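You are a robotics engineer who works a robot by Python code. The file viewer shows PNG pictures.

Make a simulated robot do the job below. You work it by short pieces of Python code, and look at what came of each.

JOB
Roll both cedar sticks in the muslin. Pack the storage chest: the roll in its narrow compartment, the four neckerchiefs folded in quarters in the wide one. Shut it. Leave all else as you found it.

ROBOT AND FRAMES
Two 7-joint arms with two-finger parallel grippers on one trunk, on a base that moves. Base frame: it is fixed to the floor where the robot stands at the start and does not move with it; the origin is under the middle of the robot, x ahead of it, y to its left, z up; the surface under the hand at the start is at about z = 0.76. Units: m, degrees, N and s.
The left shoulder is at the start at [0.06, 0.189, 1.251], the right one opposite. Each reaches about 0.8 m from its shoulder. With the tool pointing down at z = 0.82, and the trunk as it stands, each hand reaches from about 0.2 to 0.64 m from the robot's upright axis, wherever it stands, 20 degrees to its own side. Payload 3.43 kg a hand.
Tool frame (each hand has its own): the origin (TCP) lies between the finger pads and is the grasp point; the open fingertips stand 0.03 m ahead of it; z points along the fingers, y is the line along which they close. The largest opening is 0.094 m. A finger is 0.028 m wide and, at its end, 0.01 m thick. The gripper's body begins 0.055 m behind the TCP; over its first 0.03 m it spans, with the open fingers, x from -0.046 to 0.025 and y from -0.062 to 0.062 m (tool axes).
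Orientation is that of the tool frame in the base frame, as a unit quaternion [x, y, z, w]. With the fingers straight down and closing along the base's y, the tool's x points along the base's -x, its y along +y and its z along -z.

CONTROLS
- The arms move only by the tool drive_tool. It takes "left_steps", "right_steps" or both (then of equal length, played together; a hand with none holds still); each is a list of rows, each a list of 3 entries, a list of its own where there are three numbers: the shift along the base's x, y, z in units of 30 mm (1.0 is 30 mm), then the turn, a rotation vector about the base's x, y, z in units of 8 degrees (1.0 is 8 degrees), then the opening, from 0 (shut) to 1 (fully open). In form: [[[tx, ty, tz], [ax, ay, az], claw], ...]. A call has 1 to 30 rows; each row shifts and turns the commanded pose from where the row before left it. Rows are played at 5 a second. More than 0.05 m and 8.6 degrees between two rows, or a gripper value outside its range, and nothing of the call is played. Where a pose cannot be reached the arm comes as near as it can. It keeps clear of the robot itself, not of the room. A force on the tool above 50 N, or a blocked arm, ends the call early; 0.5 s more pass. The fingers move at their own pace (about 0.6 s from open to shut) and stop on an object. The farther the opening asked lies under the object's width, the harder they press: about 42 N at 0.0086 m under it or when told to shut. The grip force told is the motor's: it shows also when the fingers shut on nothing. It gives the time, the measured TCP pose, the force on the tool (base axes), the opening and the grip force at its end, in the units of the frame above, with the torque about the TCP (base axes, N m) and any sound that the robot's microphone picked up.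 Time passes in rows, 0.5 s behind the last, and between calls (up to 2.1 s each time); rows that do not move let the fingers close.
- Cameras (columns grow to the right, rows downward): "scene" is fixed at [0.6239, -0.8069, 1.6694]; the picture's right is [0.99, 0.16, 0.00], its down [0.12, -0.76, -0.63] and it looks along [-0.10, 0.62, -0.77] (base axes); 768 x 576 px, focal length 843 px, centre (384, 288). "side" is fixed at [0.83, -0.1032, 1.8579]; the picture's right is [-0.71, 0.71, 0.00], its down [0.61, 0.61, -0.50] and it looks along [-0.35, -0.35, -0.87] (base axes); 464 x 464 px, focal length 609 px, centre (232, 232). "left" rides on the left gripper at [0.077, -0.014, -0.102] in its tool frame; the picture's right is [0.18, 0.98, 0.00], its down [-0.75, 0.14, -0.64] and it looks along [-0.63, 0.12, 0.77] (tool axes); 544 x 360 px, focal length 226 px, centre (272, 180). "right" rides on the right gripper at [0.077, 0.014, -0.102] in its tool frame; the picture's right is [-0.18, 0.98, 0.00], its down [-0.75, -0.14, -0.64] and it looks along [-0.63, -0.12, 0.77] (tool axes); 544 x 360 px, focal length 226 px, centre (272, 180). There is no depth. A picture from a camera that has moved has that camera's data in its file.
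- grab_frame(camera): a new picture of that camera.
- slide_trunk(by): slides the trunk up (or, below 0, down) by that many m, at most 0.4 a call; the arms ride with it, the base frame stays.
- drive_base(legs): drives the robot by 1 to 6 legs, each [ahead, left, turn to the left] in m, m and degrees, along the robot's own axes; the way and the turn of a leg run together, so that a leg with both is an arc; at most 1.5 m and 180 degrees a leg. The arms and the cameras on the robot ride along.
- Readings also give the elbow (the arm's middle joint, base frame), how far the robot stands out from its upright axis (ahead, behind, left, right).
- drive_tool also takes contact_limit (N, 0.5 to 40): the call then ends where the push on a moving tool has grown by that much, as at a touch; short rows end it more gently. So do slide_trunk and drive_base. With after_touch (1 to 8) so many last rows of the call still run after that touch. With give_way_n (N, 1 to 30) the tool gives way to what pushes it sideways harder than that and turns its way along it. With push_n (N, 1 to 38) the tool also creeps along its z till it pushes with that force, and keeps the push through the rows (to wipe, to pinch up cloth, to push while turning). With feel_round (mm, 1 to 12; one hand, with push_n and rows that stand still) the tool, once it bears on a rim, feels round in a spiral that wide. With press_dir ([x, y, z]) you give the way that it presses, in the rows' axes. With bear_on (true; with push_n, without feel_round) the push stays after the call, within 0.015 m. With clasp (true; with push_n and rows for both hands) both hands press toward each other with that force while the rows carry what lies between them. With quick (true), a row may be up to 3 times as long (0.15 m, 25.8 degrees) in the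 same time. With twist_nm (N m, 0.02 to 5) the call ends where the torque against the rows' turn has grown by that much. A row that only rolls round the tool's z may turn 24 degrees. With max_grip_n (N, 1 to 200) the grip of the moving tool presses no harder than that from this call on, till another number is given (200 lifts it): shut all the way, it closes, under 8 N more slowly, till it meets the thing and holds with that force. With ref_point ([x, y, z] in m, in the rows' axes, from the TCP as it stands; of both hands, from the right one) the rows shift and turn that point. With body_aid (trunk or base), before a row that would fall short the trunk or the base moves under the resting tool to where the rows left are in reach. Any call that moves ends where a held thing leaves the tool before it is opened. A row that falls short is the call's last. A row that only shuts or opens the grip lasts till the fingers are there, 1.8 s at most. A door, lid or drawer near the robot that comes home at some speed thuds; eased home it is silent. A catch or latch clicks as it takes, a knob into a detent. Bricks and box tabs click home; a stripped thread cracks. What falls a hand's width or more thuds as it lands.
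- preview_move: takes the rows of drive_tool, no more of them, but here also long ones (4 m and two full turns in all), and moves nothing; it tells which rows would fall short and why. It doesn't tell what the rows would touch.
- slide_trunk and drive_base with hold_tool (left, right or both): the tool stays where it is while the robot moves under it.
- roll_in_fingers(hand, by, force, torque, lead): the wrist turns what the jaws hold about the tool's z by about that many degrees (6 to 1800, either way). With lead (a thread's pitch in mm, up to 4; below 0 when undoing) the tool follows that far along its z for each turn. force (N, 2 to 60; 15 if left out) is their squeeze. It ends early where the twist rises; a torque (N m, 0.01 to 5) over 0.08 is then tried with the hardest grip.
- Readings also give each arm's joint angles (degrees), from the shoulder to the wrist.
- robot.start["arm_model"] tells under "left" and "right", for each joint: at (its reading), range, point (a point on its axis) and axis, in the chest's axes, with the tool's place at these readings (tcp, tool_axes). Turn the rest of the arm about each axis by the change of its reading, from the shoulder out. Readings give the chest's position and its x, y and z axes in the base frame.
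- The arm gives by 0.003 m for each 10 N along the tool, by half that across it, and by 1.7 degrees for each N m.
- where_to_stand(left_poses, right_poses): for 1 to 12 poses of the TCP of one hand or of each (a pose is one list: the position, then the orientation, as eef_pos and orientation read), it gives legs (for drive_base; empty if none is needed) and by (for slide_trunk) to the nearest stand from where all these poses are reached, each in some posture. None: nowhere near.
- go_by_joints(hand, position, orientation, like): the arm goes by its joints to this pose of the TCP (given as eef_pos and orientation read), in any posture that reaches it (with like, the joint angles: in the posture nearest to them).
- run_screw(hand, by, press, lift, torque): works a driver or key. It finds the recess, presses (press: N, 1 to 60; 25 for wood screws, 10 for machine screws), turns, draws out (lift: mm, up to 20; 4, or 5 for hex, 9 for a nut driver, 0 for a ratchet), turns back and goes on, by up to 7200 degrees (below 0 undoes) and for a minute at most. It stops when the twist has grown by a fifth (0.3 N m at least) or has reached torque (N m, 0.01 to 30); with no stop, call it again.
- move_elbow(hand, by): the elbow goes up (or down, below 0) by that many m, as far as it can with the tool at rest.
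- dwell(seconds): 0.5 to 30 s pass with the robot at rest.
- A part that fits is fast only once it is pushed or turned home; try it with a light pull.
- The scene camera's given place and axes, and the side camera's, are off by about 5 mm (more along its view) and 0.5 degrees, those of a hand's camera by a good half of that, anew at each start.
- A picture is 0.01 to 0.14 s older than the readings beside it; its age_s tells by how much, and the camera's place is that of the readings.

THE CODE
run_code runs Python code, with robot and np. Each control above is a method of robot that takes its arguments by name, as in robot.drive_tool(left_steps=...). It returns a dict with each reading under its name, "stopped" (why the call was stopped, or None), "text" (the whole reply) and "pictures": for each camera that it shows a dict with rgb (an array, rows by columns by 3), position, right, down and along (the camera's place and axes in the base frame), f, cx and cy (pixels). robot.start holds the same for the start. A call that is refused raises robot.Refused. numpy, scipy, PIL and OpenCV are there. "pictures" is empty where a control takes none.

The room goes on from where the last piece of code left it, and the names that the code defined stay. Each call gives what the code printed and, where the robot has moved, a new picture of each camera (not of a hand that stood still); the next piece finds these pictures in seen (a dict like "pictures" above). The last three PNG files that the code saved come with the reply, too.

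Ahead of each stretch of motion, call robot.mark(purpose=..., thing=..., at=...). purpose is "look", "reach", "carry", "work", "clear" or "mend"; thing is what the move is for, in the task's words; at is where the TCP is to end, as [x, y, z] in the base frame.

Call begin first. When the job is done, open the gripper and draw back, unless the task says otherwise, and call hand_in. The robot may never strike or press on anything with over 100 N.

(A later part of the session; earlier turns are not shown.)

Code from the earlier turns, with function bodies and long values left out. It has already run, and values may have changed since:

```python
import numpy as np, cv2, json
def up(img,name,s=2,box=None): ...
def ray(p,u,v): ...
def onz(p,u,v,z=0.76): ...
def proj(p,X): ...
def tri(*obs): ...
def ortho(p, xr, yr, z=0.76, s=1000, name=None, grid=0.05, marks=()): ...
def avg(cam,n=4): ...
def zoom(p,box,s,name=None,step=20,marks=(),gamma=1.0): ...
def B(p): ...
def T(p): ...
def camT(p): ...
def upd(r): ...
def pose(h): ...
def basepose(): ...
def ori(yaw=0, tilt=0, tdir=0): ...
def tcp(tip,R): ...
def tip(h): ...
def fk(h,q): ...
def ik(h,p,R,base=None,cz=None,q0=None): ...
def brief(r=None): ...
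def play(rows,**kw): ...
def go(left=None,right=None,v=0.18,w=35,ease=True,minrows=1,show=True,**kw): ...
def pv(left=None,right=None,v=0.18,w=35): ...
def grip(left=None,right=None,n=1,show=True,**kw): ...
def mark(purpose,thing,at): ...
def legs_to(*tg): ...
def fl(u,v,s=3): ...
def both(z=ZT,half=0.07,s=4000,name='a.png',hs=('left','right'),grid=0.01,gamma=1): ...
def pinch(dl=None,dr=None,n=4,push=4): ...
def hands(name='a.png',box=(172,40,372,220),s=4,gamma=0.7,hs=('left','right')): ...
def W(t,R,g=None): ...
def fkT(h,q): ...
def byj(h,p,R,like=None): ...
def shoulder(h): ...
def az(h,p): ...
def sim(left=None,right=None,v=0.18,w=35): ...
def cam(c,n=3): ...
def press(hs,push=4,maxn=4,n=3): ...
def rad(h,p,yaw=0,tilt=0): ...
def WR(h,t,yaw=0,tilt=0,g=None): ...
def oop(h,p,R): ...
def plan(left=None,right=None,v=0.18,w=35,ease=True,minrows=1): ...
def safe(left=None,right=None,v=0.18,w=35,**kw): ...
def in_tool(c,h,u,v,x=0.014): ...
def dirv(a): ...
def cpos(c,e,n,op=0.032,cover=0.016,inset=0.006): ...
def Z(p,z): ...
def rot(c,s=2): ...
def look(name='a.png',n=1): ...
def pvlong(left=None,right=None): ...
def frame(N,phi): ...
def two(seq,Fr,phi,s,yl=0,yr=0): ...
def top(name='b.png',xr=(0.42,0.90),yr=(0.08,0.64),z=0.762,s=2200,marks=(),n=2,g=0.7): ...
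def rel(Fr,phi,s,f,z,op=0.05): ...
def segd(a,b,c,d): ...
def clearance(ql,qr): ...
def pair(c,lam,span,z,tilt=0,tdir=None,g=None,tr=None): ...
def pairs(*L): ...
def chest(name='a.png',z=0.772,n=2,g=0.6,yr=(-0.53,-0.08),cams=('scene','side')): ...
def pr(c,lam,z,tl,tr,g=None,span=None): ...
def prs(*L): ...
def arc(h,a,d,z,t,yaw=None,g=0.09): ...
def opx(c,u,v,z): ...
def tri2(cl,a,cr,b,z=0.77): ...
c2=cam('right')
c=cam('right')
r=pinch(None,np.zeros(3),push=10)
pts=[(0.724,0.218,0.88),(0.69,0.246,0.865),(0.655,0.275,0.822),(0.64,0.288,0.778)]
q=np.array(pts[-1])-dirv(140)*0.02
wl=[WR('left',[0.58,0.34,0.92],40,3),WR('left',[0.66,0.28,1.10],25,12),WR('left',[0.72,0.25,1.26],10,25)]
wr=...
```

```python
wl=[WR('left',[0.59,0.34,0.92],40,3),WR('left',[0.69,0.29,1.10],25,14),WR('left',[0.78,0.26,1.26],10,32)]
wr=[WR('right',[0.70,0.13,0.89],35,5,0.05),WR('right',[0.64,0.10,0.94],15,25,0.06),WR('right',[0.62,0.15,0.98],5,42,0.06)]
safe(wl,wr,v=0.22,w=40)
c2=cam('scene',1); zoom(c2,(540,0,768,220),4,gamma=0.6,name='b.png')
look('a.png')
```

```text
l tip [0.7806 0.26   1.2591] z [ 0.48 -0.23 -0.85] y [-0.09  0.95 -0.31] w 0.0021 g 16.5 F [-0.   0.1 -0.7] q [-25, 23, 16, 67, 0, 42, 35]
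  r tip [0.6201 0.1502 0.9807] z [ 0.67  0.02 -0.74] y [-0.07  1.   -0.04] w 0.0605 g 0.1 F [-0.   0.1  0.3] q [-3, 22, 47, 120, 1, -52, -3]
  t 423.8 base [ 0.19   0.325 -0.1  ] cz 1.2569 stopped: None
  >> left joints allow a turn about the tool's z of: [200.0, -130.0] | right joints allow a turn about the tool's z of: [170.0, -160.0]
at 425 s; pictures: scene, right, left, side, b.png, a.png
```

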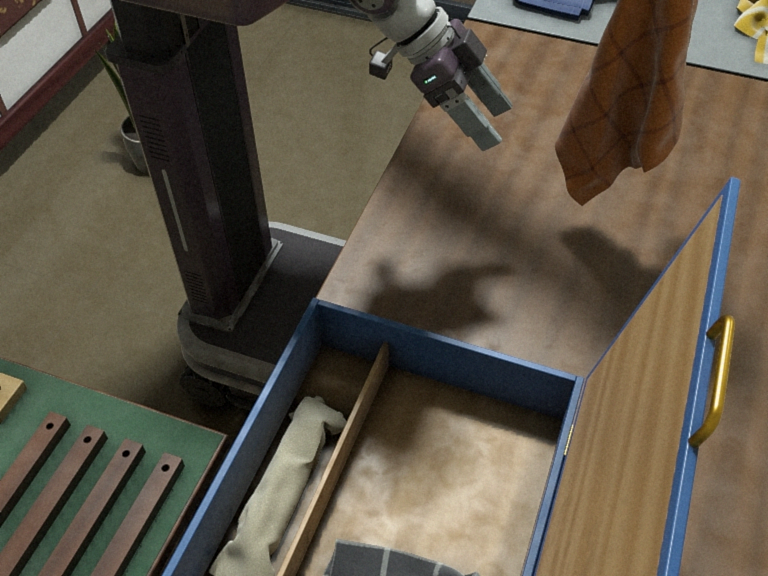

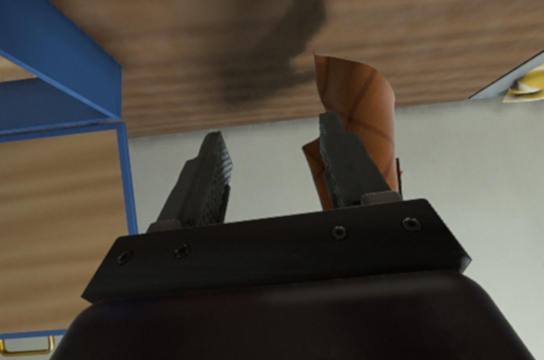

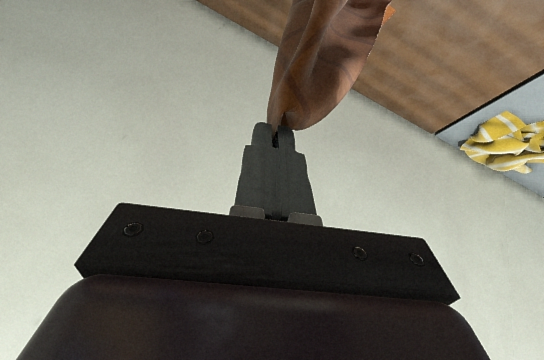

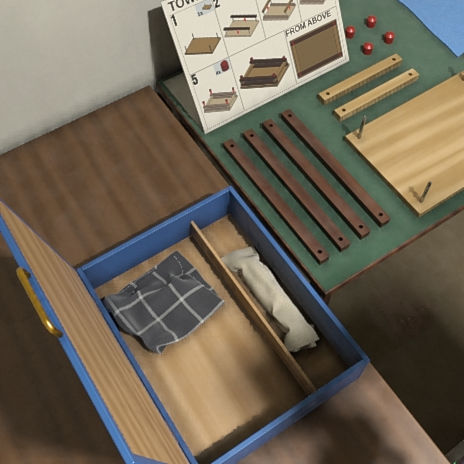

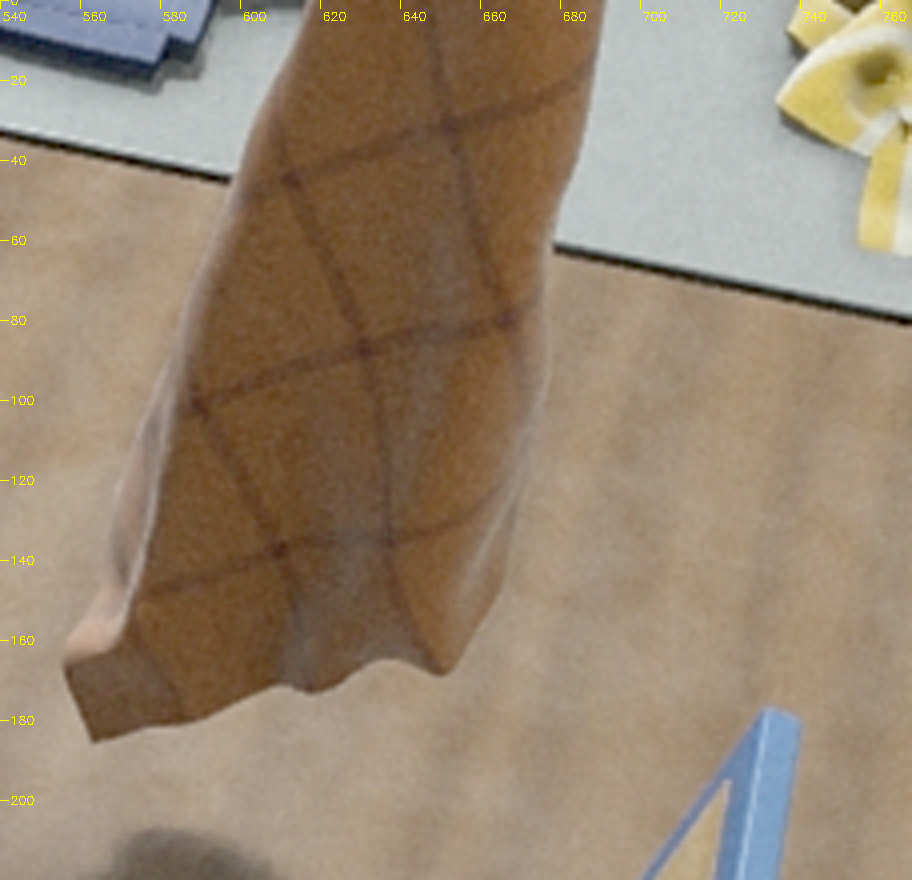

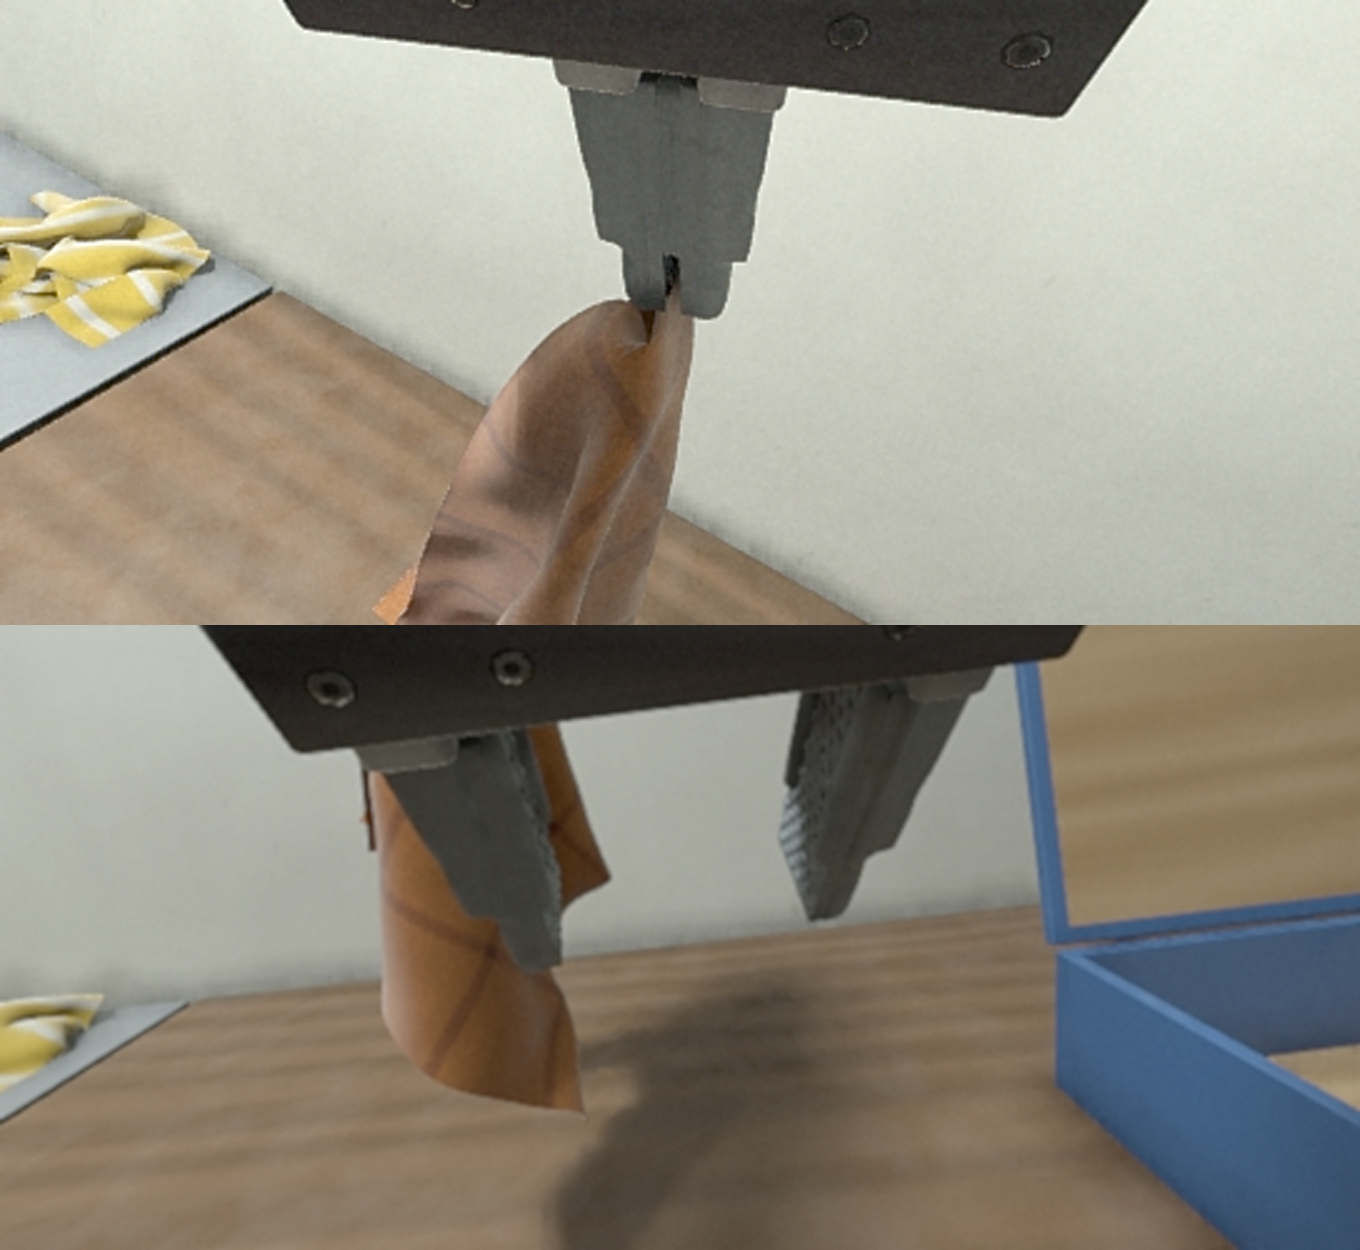

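```python
p=tip('left')
wl=[WR('left',p,y,32) for y in (-30,-70,-110,-145)]
wr=[WR('right',[0.62,0.15+0.01*i,0.98],5+i,42,0.06) for i in (1,2,3,4)]
safe(wl,wr,v=0.2,w=50)
r=upd(robot.dwell(seconds=2.0))
c2=cam('scene',1); zoom(c2,(540,0,768,220),4,gamma=0.6,name='b.png')
look('a.png')
```

```text
l tip [0.7813 0.2596 1.2585] z [ 0.47 -0.23 -0.85] y [ 0.45 -0.76  0.46] w 0.0021 g 17.0 F [-0.2  0.1 -0.4] q [-26, 24, 16, 66, 0, 42, -120]
  r tip [0.6199 0.1897 0.98  ] z [ 0.66  0.09 -0.74] y [-0.15  0.99 -0.01] w 0.0605 g 0.0 F [0.3 0.3 0.3] q [-9, 22, 47, 120, 1, -51, -1]
  t 431.4 base [ 0.19   0.325 -0.1  ] cz 1.2569 stopped: None
  >> left joints allow a turn about the tool's z of: [50.0, -290.0] | right joints allow a turn about the tool's z of: [170.0, -170.0]
at 434 s; pictures: scene, right, left, side, b.png, a.png
```

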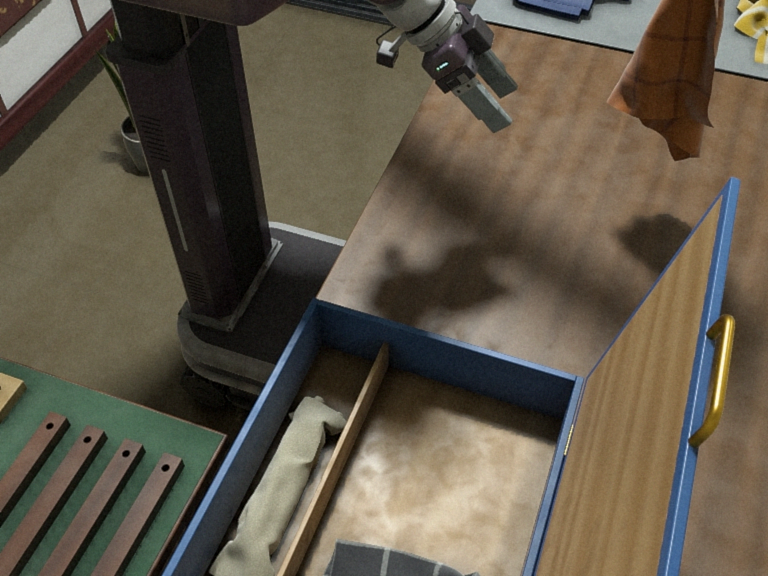

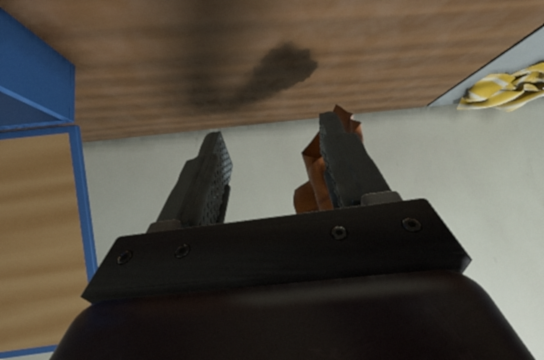

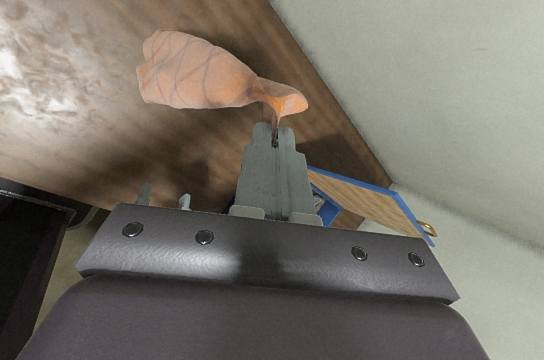

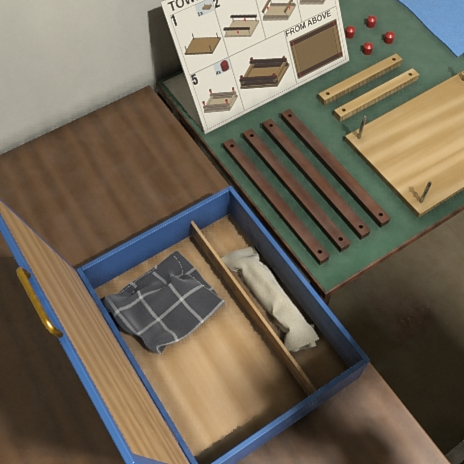

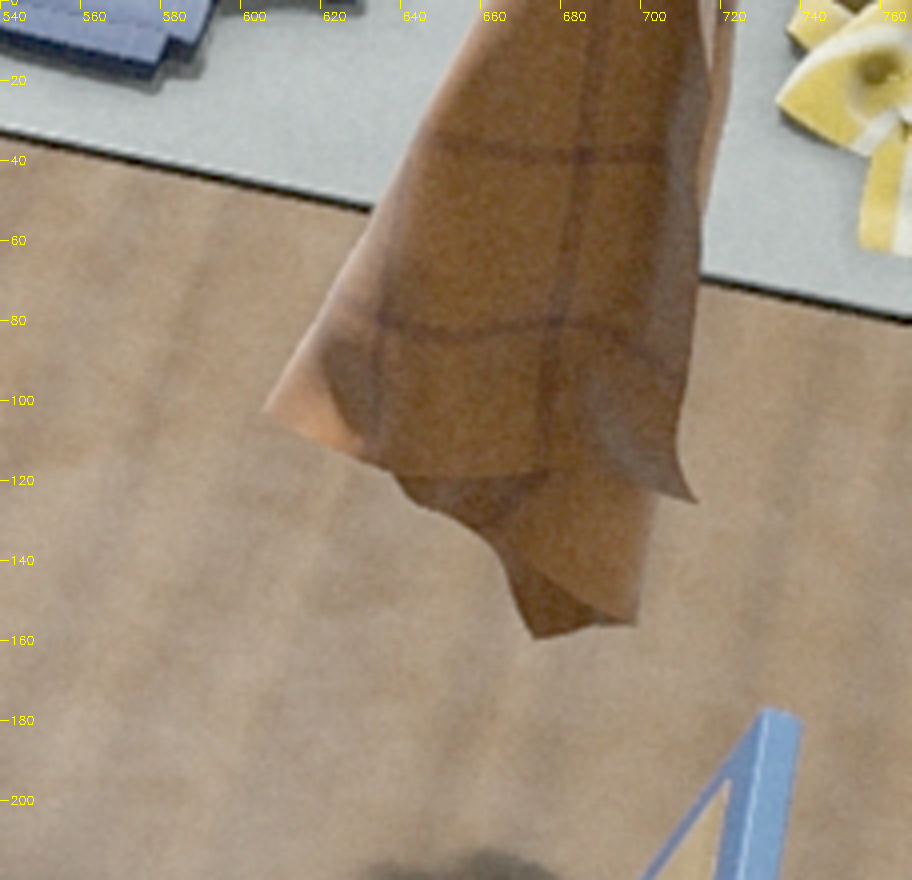

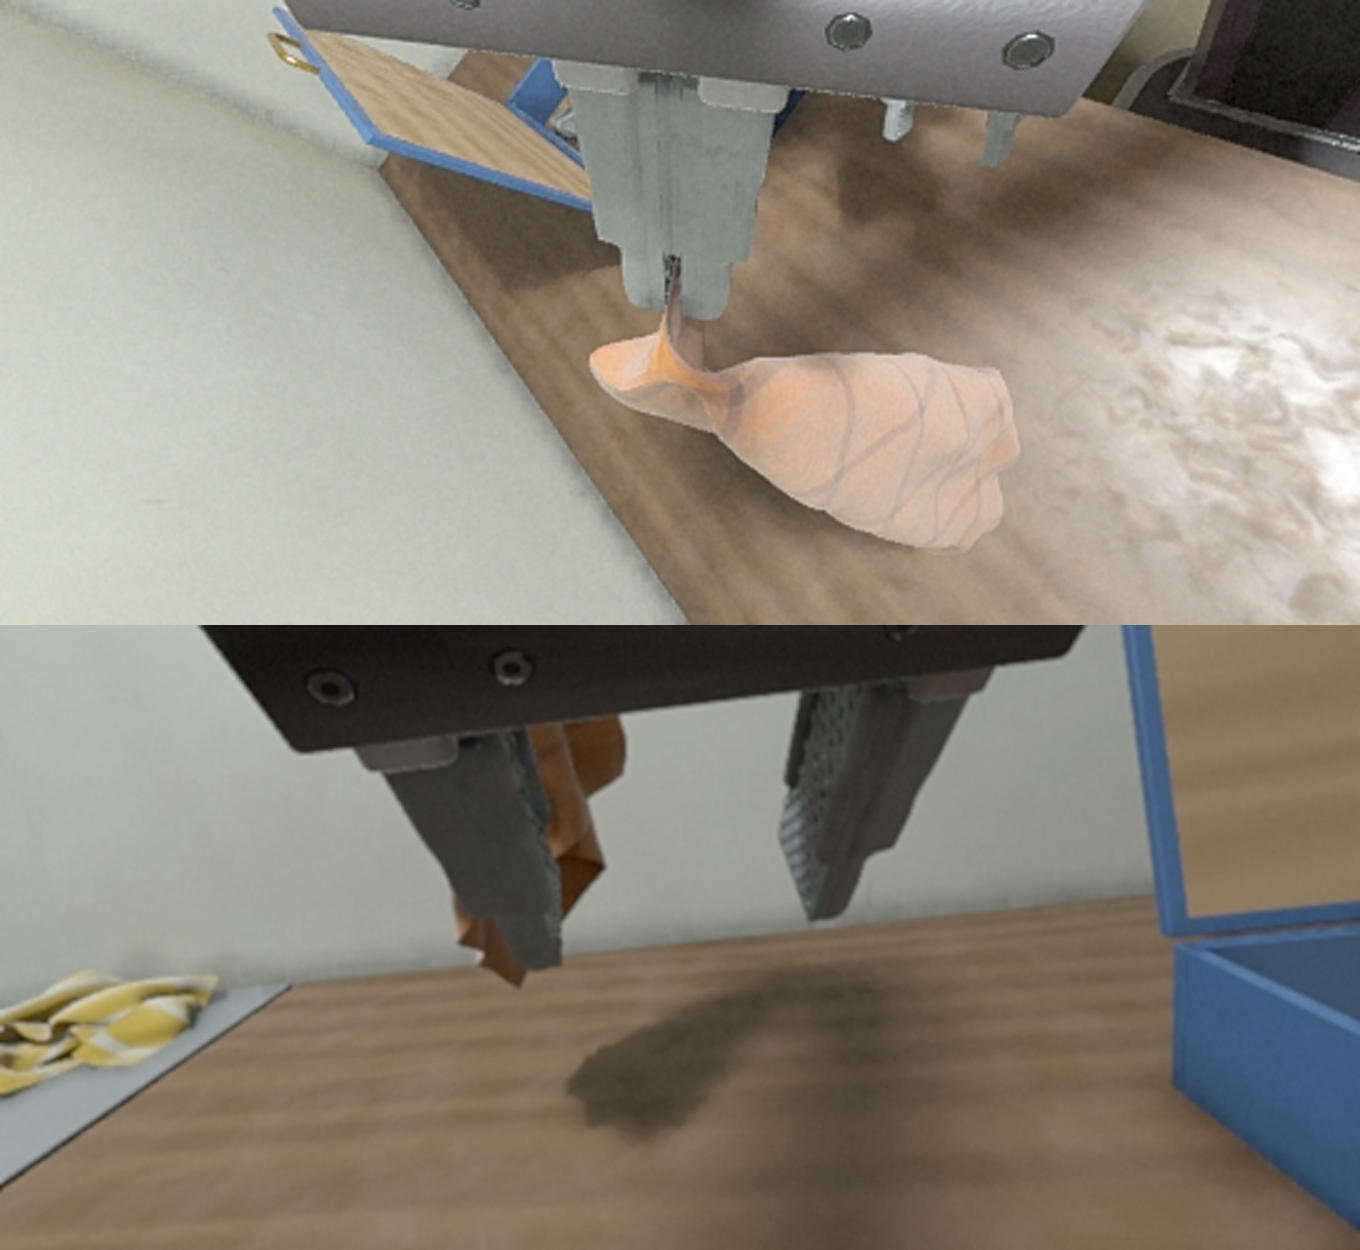

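```python
mark('work','orange neckerchief',[0.53,0.51,0.89])
wl=[WR('left',[0.785,0.255,1.215],-105,26),WR('left',[0.67,0.37,1.05],-100,10),WR('left',[0.53,0.51,0.86],-90,-3)]
wr=[WR('right',[0.62,0.16,0.975],10,35,0.06),WR('right',[0.64,0.15,0.95],22,18,0.055),WR('right',[0.69,0.24,0.91],40,3,0.05)]
sim(wl,wr)
safe(wl,wr,v=0.18,w=40)
c=cam('right'); c['rgb']=(255*(c['rgb']/255.)**0.7).astype(np.uint8)
ortho(c,(0.55,0.90),(0.15,0.55),z=0.765,s=2200,name='a.png')
top(xr=(0.42,0.90),yr=(0.10,0.66),s=1700);
```

```text
left [(0, 45, -109), (0, 46, -96), (0, 47, -82), (0, 47, -78), (0, 40, -79), (0, 32, -80), (0, 25, -81), (0, 18, -82), (0, 11, -84), (0, 6, -88), (-1, 5, -89)]
right [(0, -47, -2), (0, -43, -4), (0, -39, -6), (0, -31, -10), (0, -22, -14), (-1, -12, -18), (-1, -4, -21), (1, 4, -26), (0, 12, -27), (0, 21, -27), (0, 24, -27)]
Traceback (most recent call last):
  File "code115", line 5, in <module>
    safe(wl,wr,v=0.18,w=40)
    ~~~~^^^^^^^^^^^^^^^^^^^
  File "code34", line 11, in safe
    if 'every row is in reach' not in t: raise RuntimeError('NOT MOVED (%d rows/%d): '%(n,k)+t)
                                         ^^^^^^^^^^^^^^^^^^^^^^^^^^^^^^^^^^^^^^^^^^^^^^^^^^^^^^
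RuntimeError: NOT MOVED (20 rows/1): right hand would fall short: row 16, 17 (row 16: the arm can't take that pose from this posture; short by 0.013 m and 3.0 degrees; another posture of the arm reaches the last pose; with body_aid the robot looks for a place from which the rows are in reach)
at 434 s; pictures: scene, side
```

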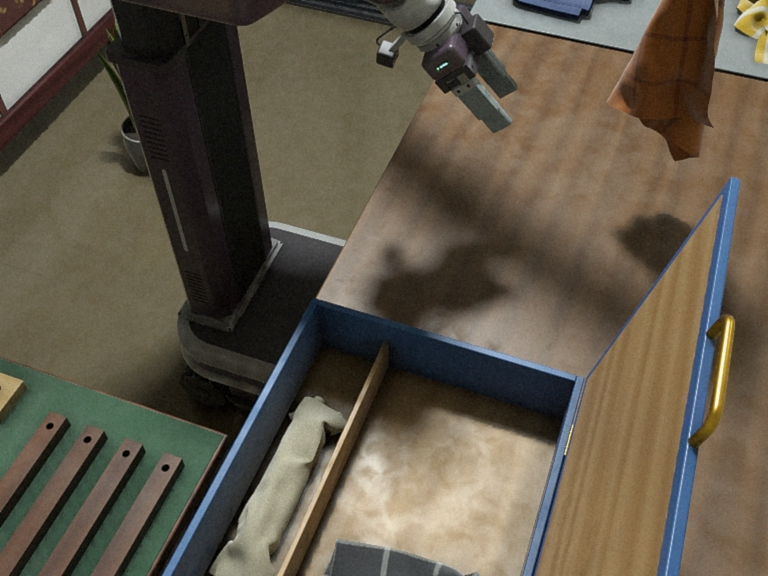

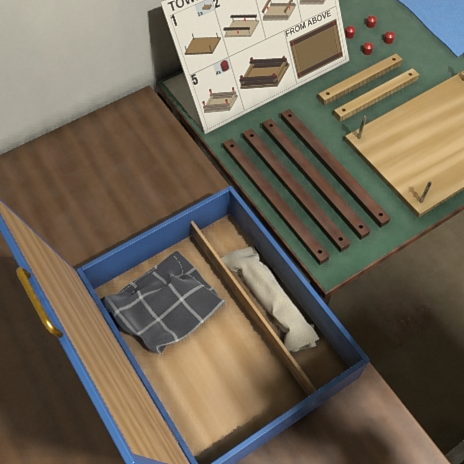

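```python
wr=[WR('right',[0.62,0.19,0.975],10,35,0.06),WR('right',[0.635,0.192,0.96],22,15,0.055),WR('right',[0.69,0.20,0.92],38,0,0.05)]
try: safe(wl,wr,v=0.18,w=40)
except RuntimeError as e:
    print(e); safe(wl,None,v=0.18,w=40)
c=cam('right'); c['rgb']=(255*(c['rgb']/255.)**0.7).astype(np.uint8)
ortho(c,(0.55,0.90),(0.15,0.55),z=0.765,s=2200,name='a.png')
top(xr=(0.42,0.90),yr=(0.10,0.66),s=1700);
```

```text
l tip [0.5287 0.5108 0.8611] z [-0.05 -0.   -1.  ] y [ 1.   -0.   -0.05] w 0.0021 g 16.8 F [-0.1 -0.6 -0.1] q [0, 34, 51, 94, 0, 4, -89]
  r tip [0.6899 0.2002 0.9207] z [-0.    0.01 -1.  ] y [-0.62  0.79  0.01] w 0.0514 g 0.1 F [0.1 0.1 0.4] q [-8, 55, 11, 87, 1, 27, -31]
  t 439.1 base [ 0.19   0.325 -0.1  ] cz 1.2566 stopped: None
  >> left joints allow a turn about the tool's z of: [240.0, -360.0] | right joints allow a turn about the tool's z of: [200.0, -140.0]
at 439 s; pictures: scene, right, left, side, a.png, b.png
```

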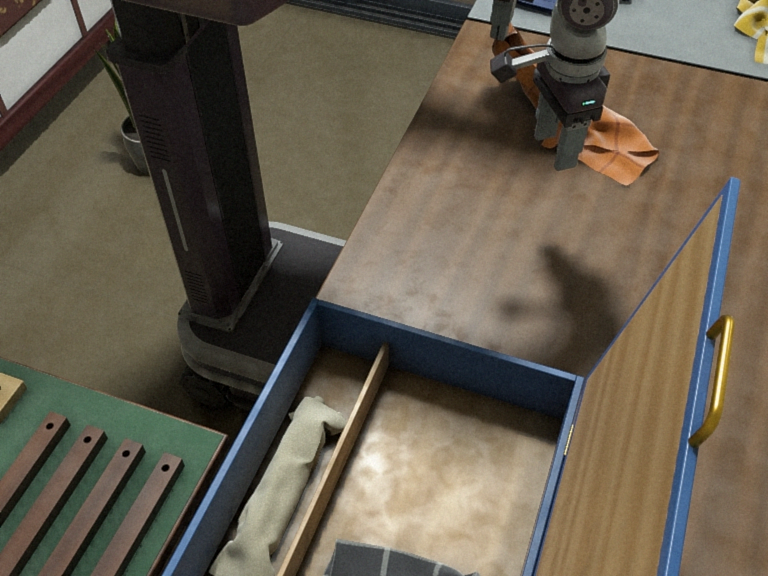

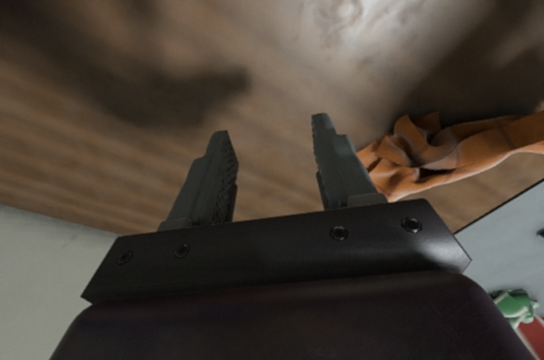

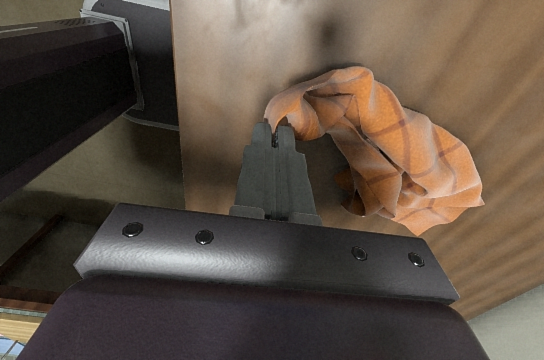

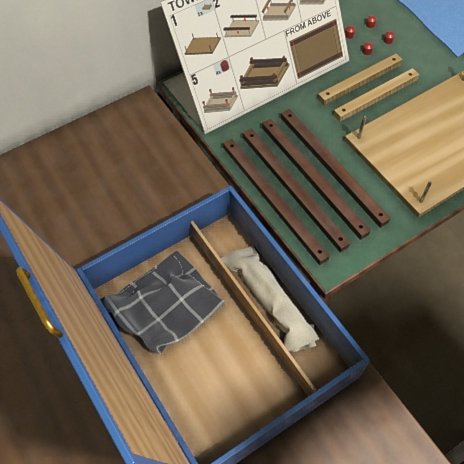

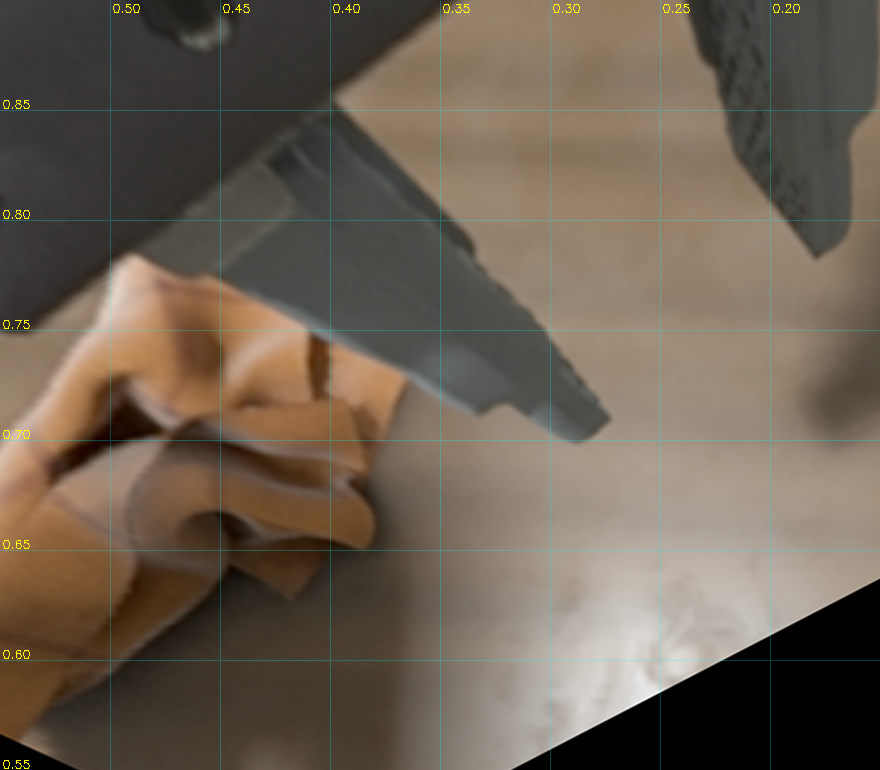

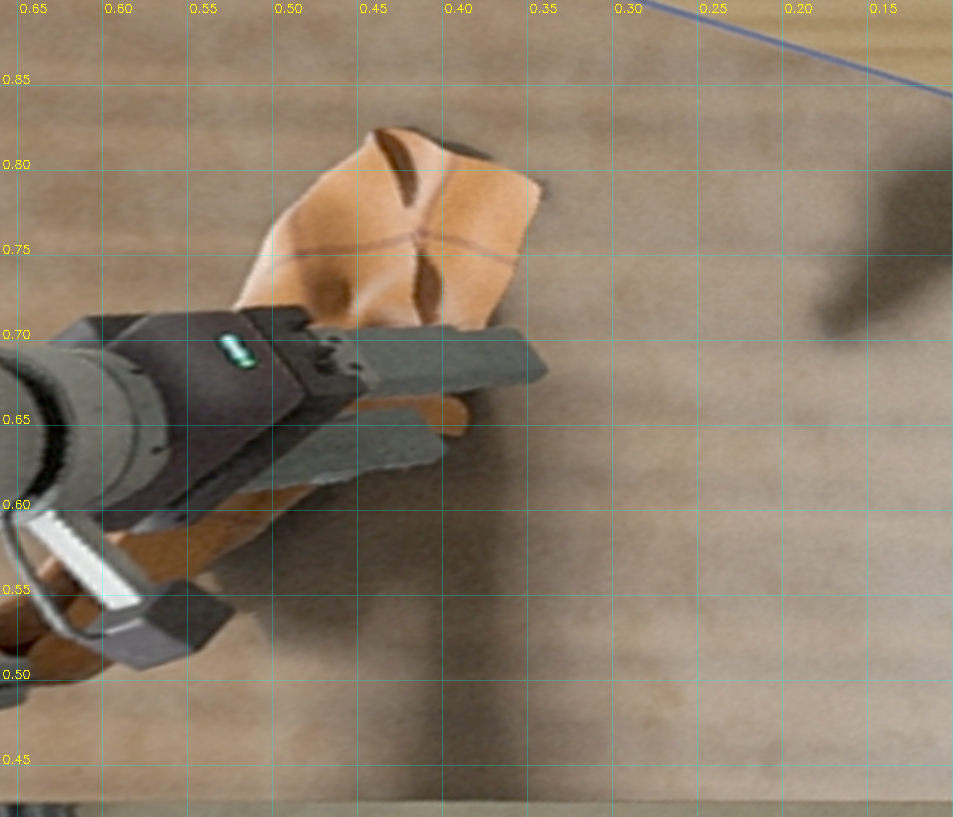

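```python
c=cam('left',5); zoom(c,(255,55,495,245),5.5,gamma=0.8,name='a.png')
cr=cam('right',5); zoom(cr,(340,90,544,210),6.5,gamma=0.6,name='b.png')
ortho(c,(0.55,0.87),(0.28,0.60),z=0.77,s=3000,name='c.png');
```

```text
at 439 s; pictures: a.png, b.png, c.png
```

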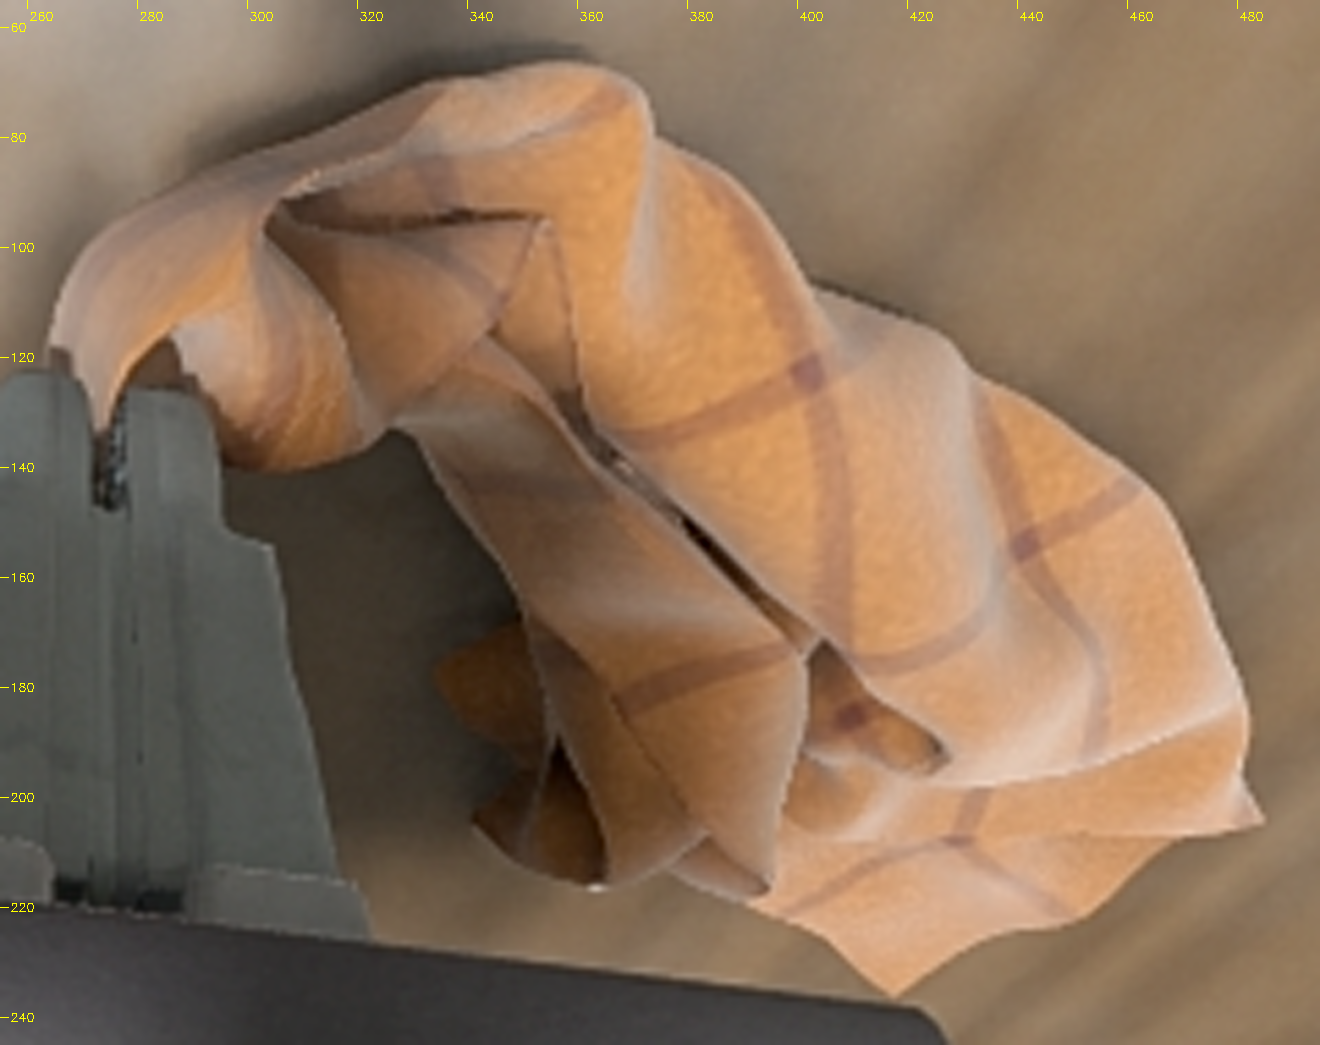

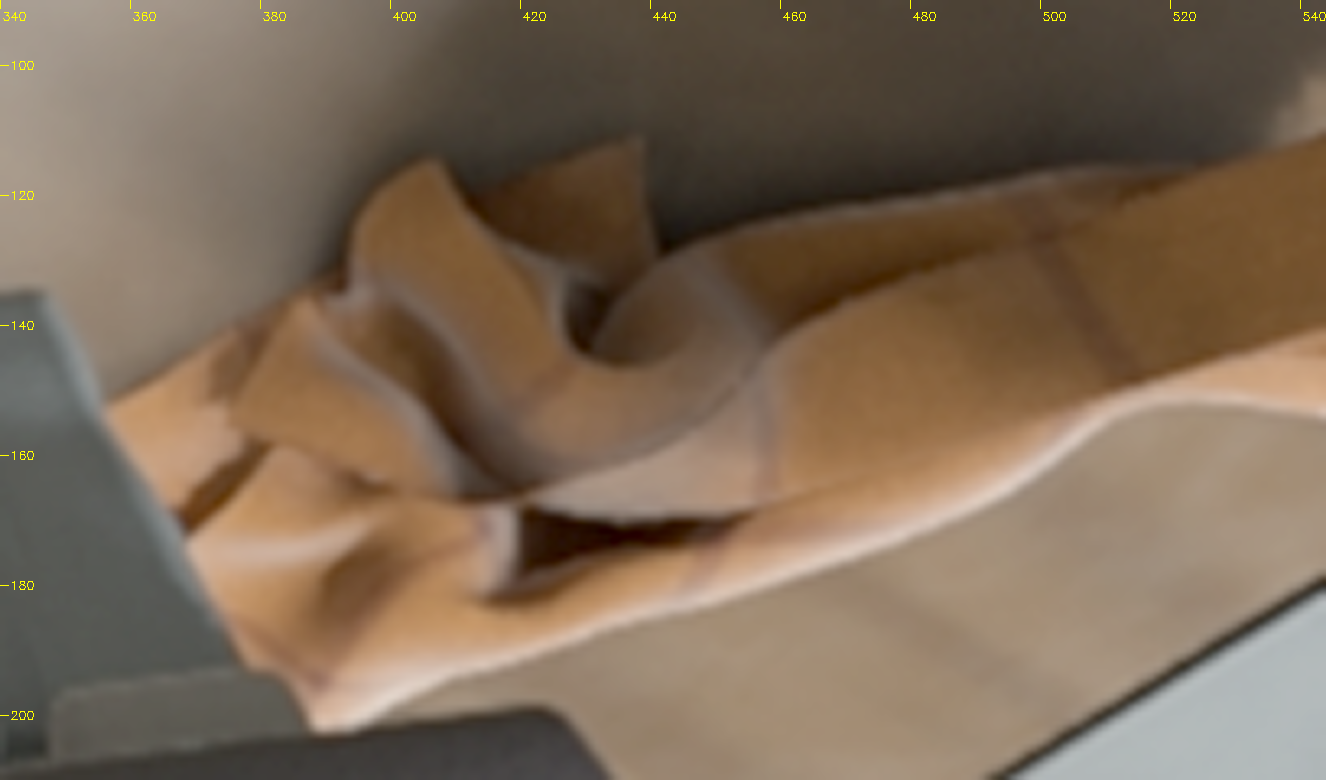

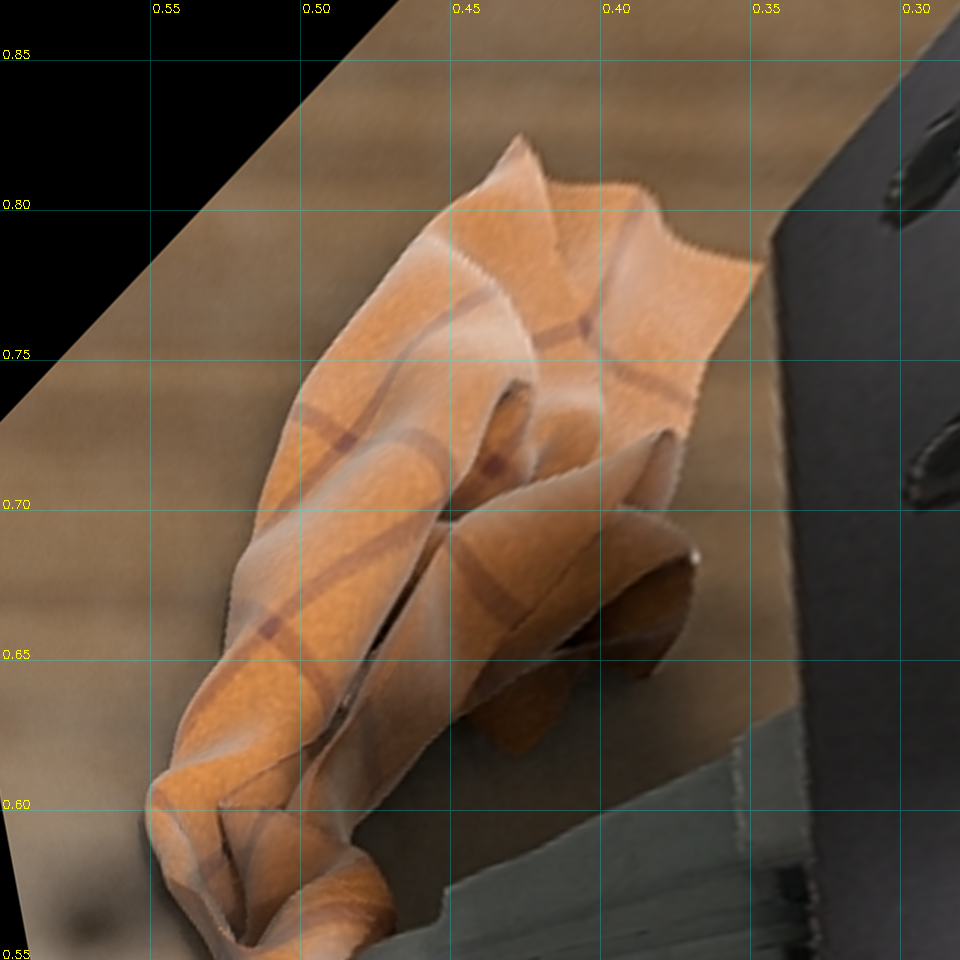

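```python
mark('reach','orange neckerchief',[0.63,0.42,0.80])
wl=[WR('left',[0.58,0.55,0.88],-50,-3),WR('left',[0.64,0.60,0.90],-10,0)]
wr=[WR('right',[0.65,0.30,0.89],38,0,0.05),WR('right',[0.615,0.385,0.86],38,0,0.05)]
safe(wl,wr,v=0.12,w=40)
c=cam('right'); c['rgb']=(255*(c['rgb']/255.)**0.6).astype(np.uint8)
ortho(c,(0.55,0.87),(0.28,0.60),z=0.763,s=3000,name='a.png')
c=cam('left'); c['rgb']=(255*(c['rgb']/255.)**0.6).astype(np.uint8)
ortho(c,(0.55,0.87),(0.28,0.60),z=0.763,s=3000,name='b.png');
```

```text
l tip [0.6395 0.5986 0.9003] z [-0. -0. -1.] y [ 0.17  0.99 -0.  ] w 0.0021 g 16.9 F [-0.3 -0.3  0.1] q [12, 40, 38, 80, 0, 21, -22]
  r tip [0.615  0.3857 0.8592] z [-0.  0. -1.] y [-0.62  0.79  0.01] w 0.0514 g 0.1 F [ 0.3 -0.   0.3] q [-34, 63, 13, 81, 1, 22, -5]
  t 442.7 base [ 0.19   0.325 -0.1  ] cz 1.2568 stopped: None
  >> left joints allow a turn about the tool's z of: [150.0, -190.0] | right joints allow a turn about the tool's z of: [170.0, -160.0]
at 443 s; pictures: scene, right, left, side, a.png, b.png
```

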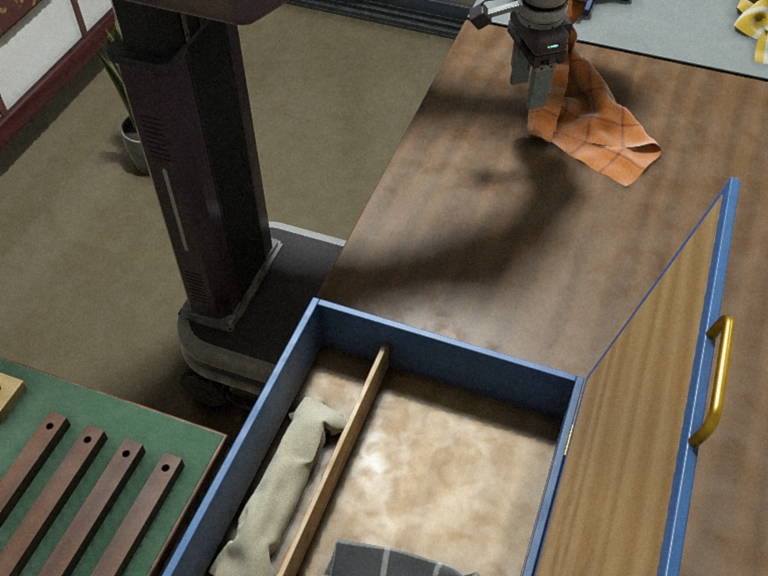

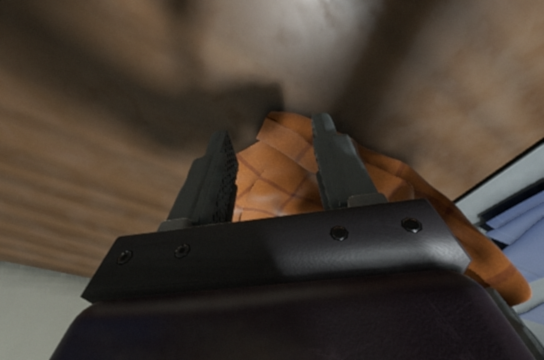

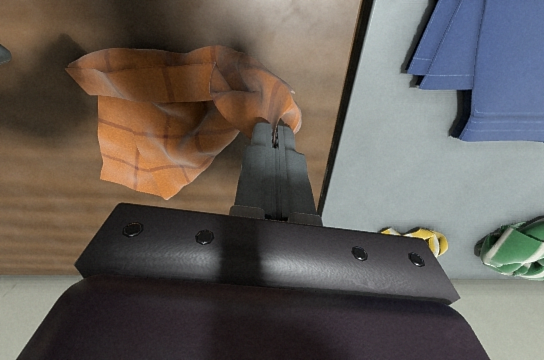

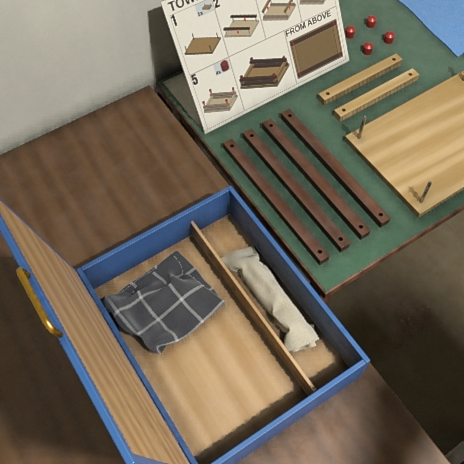

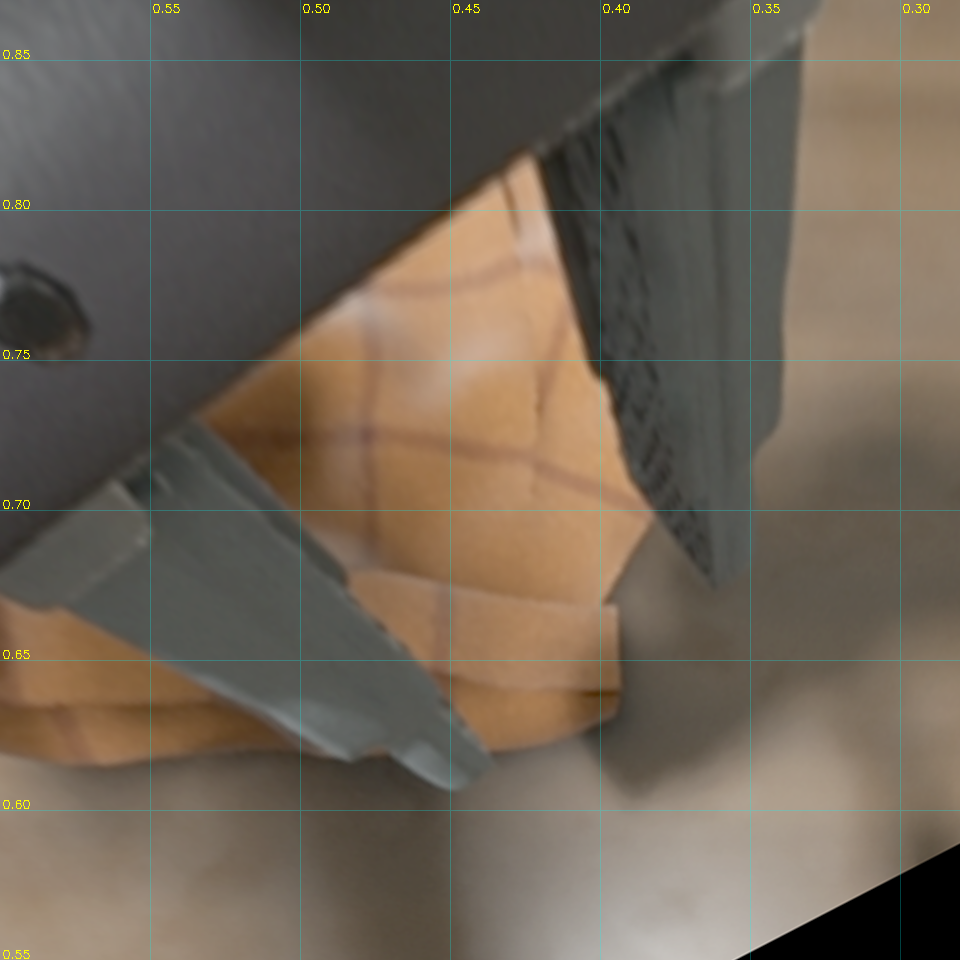

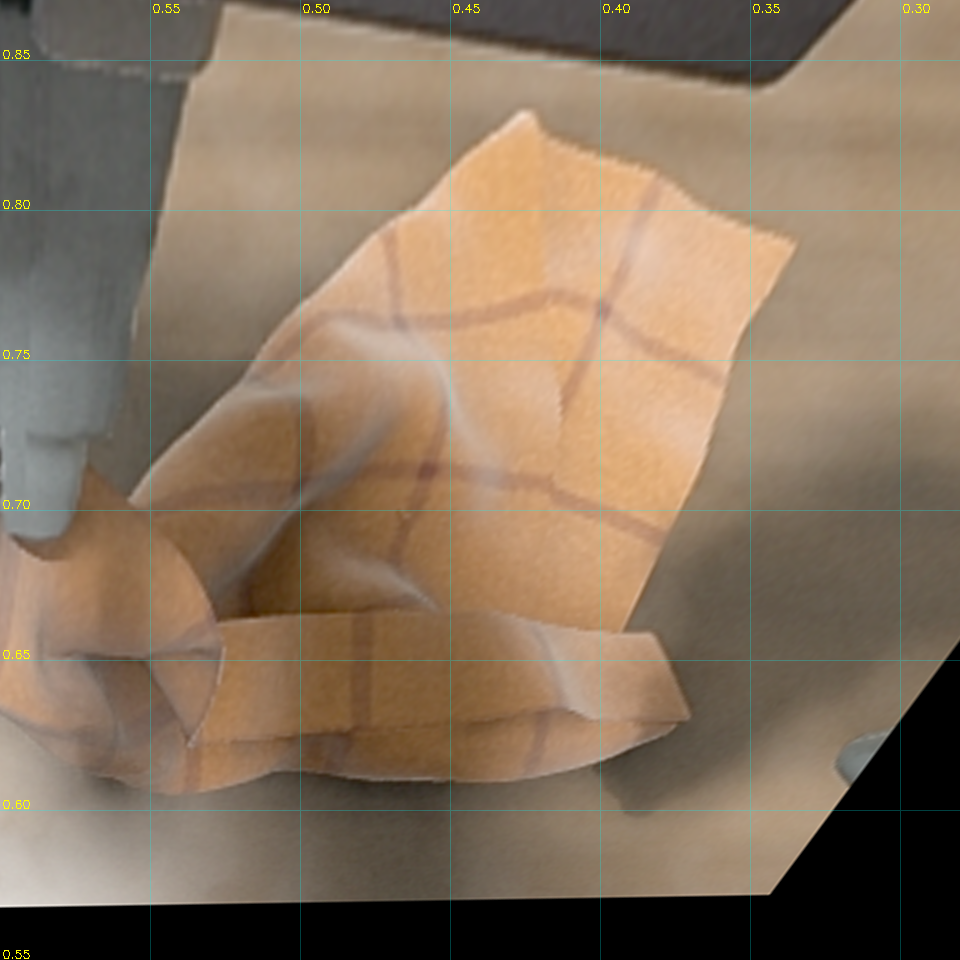

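```python
cl=cam('left'); cr=cam('right')
print(tri2(cl,(0.631,0.370),cr,(0.640,0.394),0.763), tri2(cl,(0.659,0.382),cr,(0.668,0.394),0.763), tri2(cl,(0.633,0.418),cr,(0.645,0.452),0.763))
safe([WR('left',[0.64,0.60,0.87],0,0)],[WR('right',[0.628,0.415,0.80],5,0,0.042)],v=0.1,w=35)
both(z=0.775,half=0.07,s=6000,gamma=0.6,hs=('right',))
hands('b.png',box=(72,0,472,240),s=2.2,gamma=0.6)
```

```text
(array([0.6273, 0.3895, 0.7873]), [0.0025, 0.0025]) (array([0.6572, 0.3916, 0.7768]), [0.0031, 0.0031]) (array([0.628 , 0.4379, 0.7945]), [0.0032, 0.0032])
  l tip [0.6397 0.6011 0.8696] z [ 0.01  0.   -1.  ] y [0.01 1.   0.  ] w 0.0021 g 17.2 F [-0.1 -0.3  0.2] q [13, 45, 39, 77, 0, 18, -13]
  r tip [0.6276 0.4142 0.7999] z [ 0.   -0.01 -1.  ] y [-0.09  1.   -0.01] w 0.0424 g 0.0 F [0.2 0.1 0.3] q [-37, 78, 10, 66, -1, 27, 32]
  t 444.8 base [ 0.19   0.325 -0.1  ] cz 1.2568 stopped: None
  >> left joints allow a turn about the tool's z of: [160.0, -180.0] | right joints allow a turn about the tool's z of: [140.0, -200.0]
at 445 s; pictures: scene, right, left, side, a.png, b.png
```

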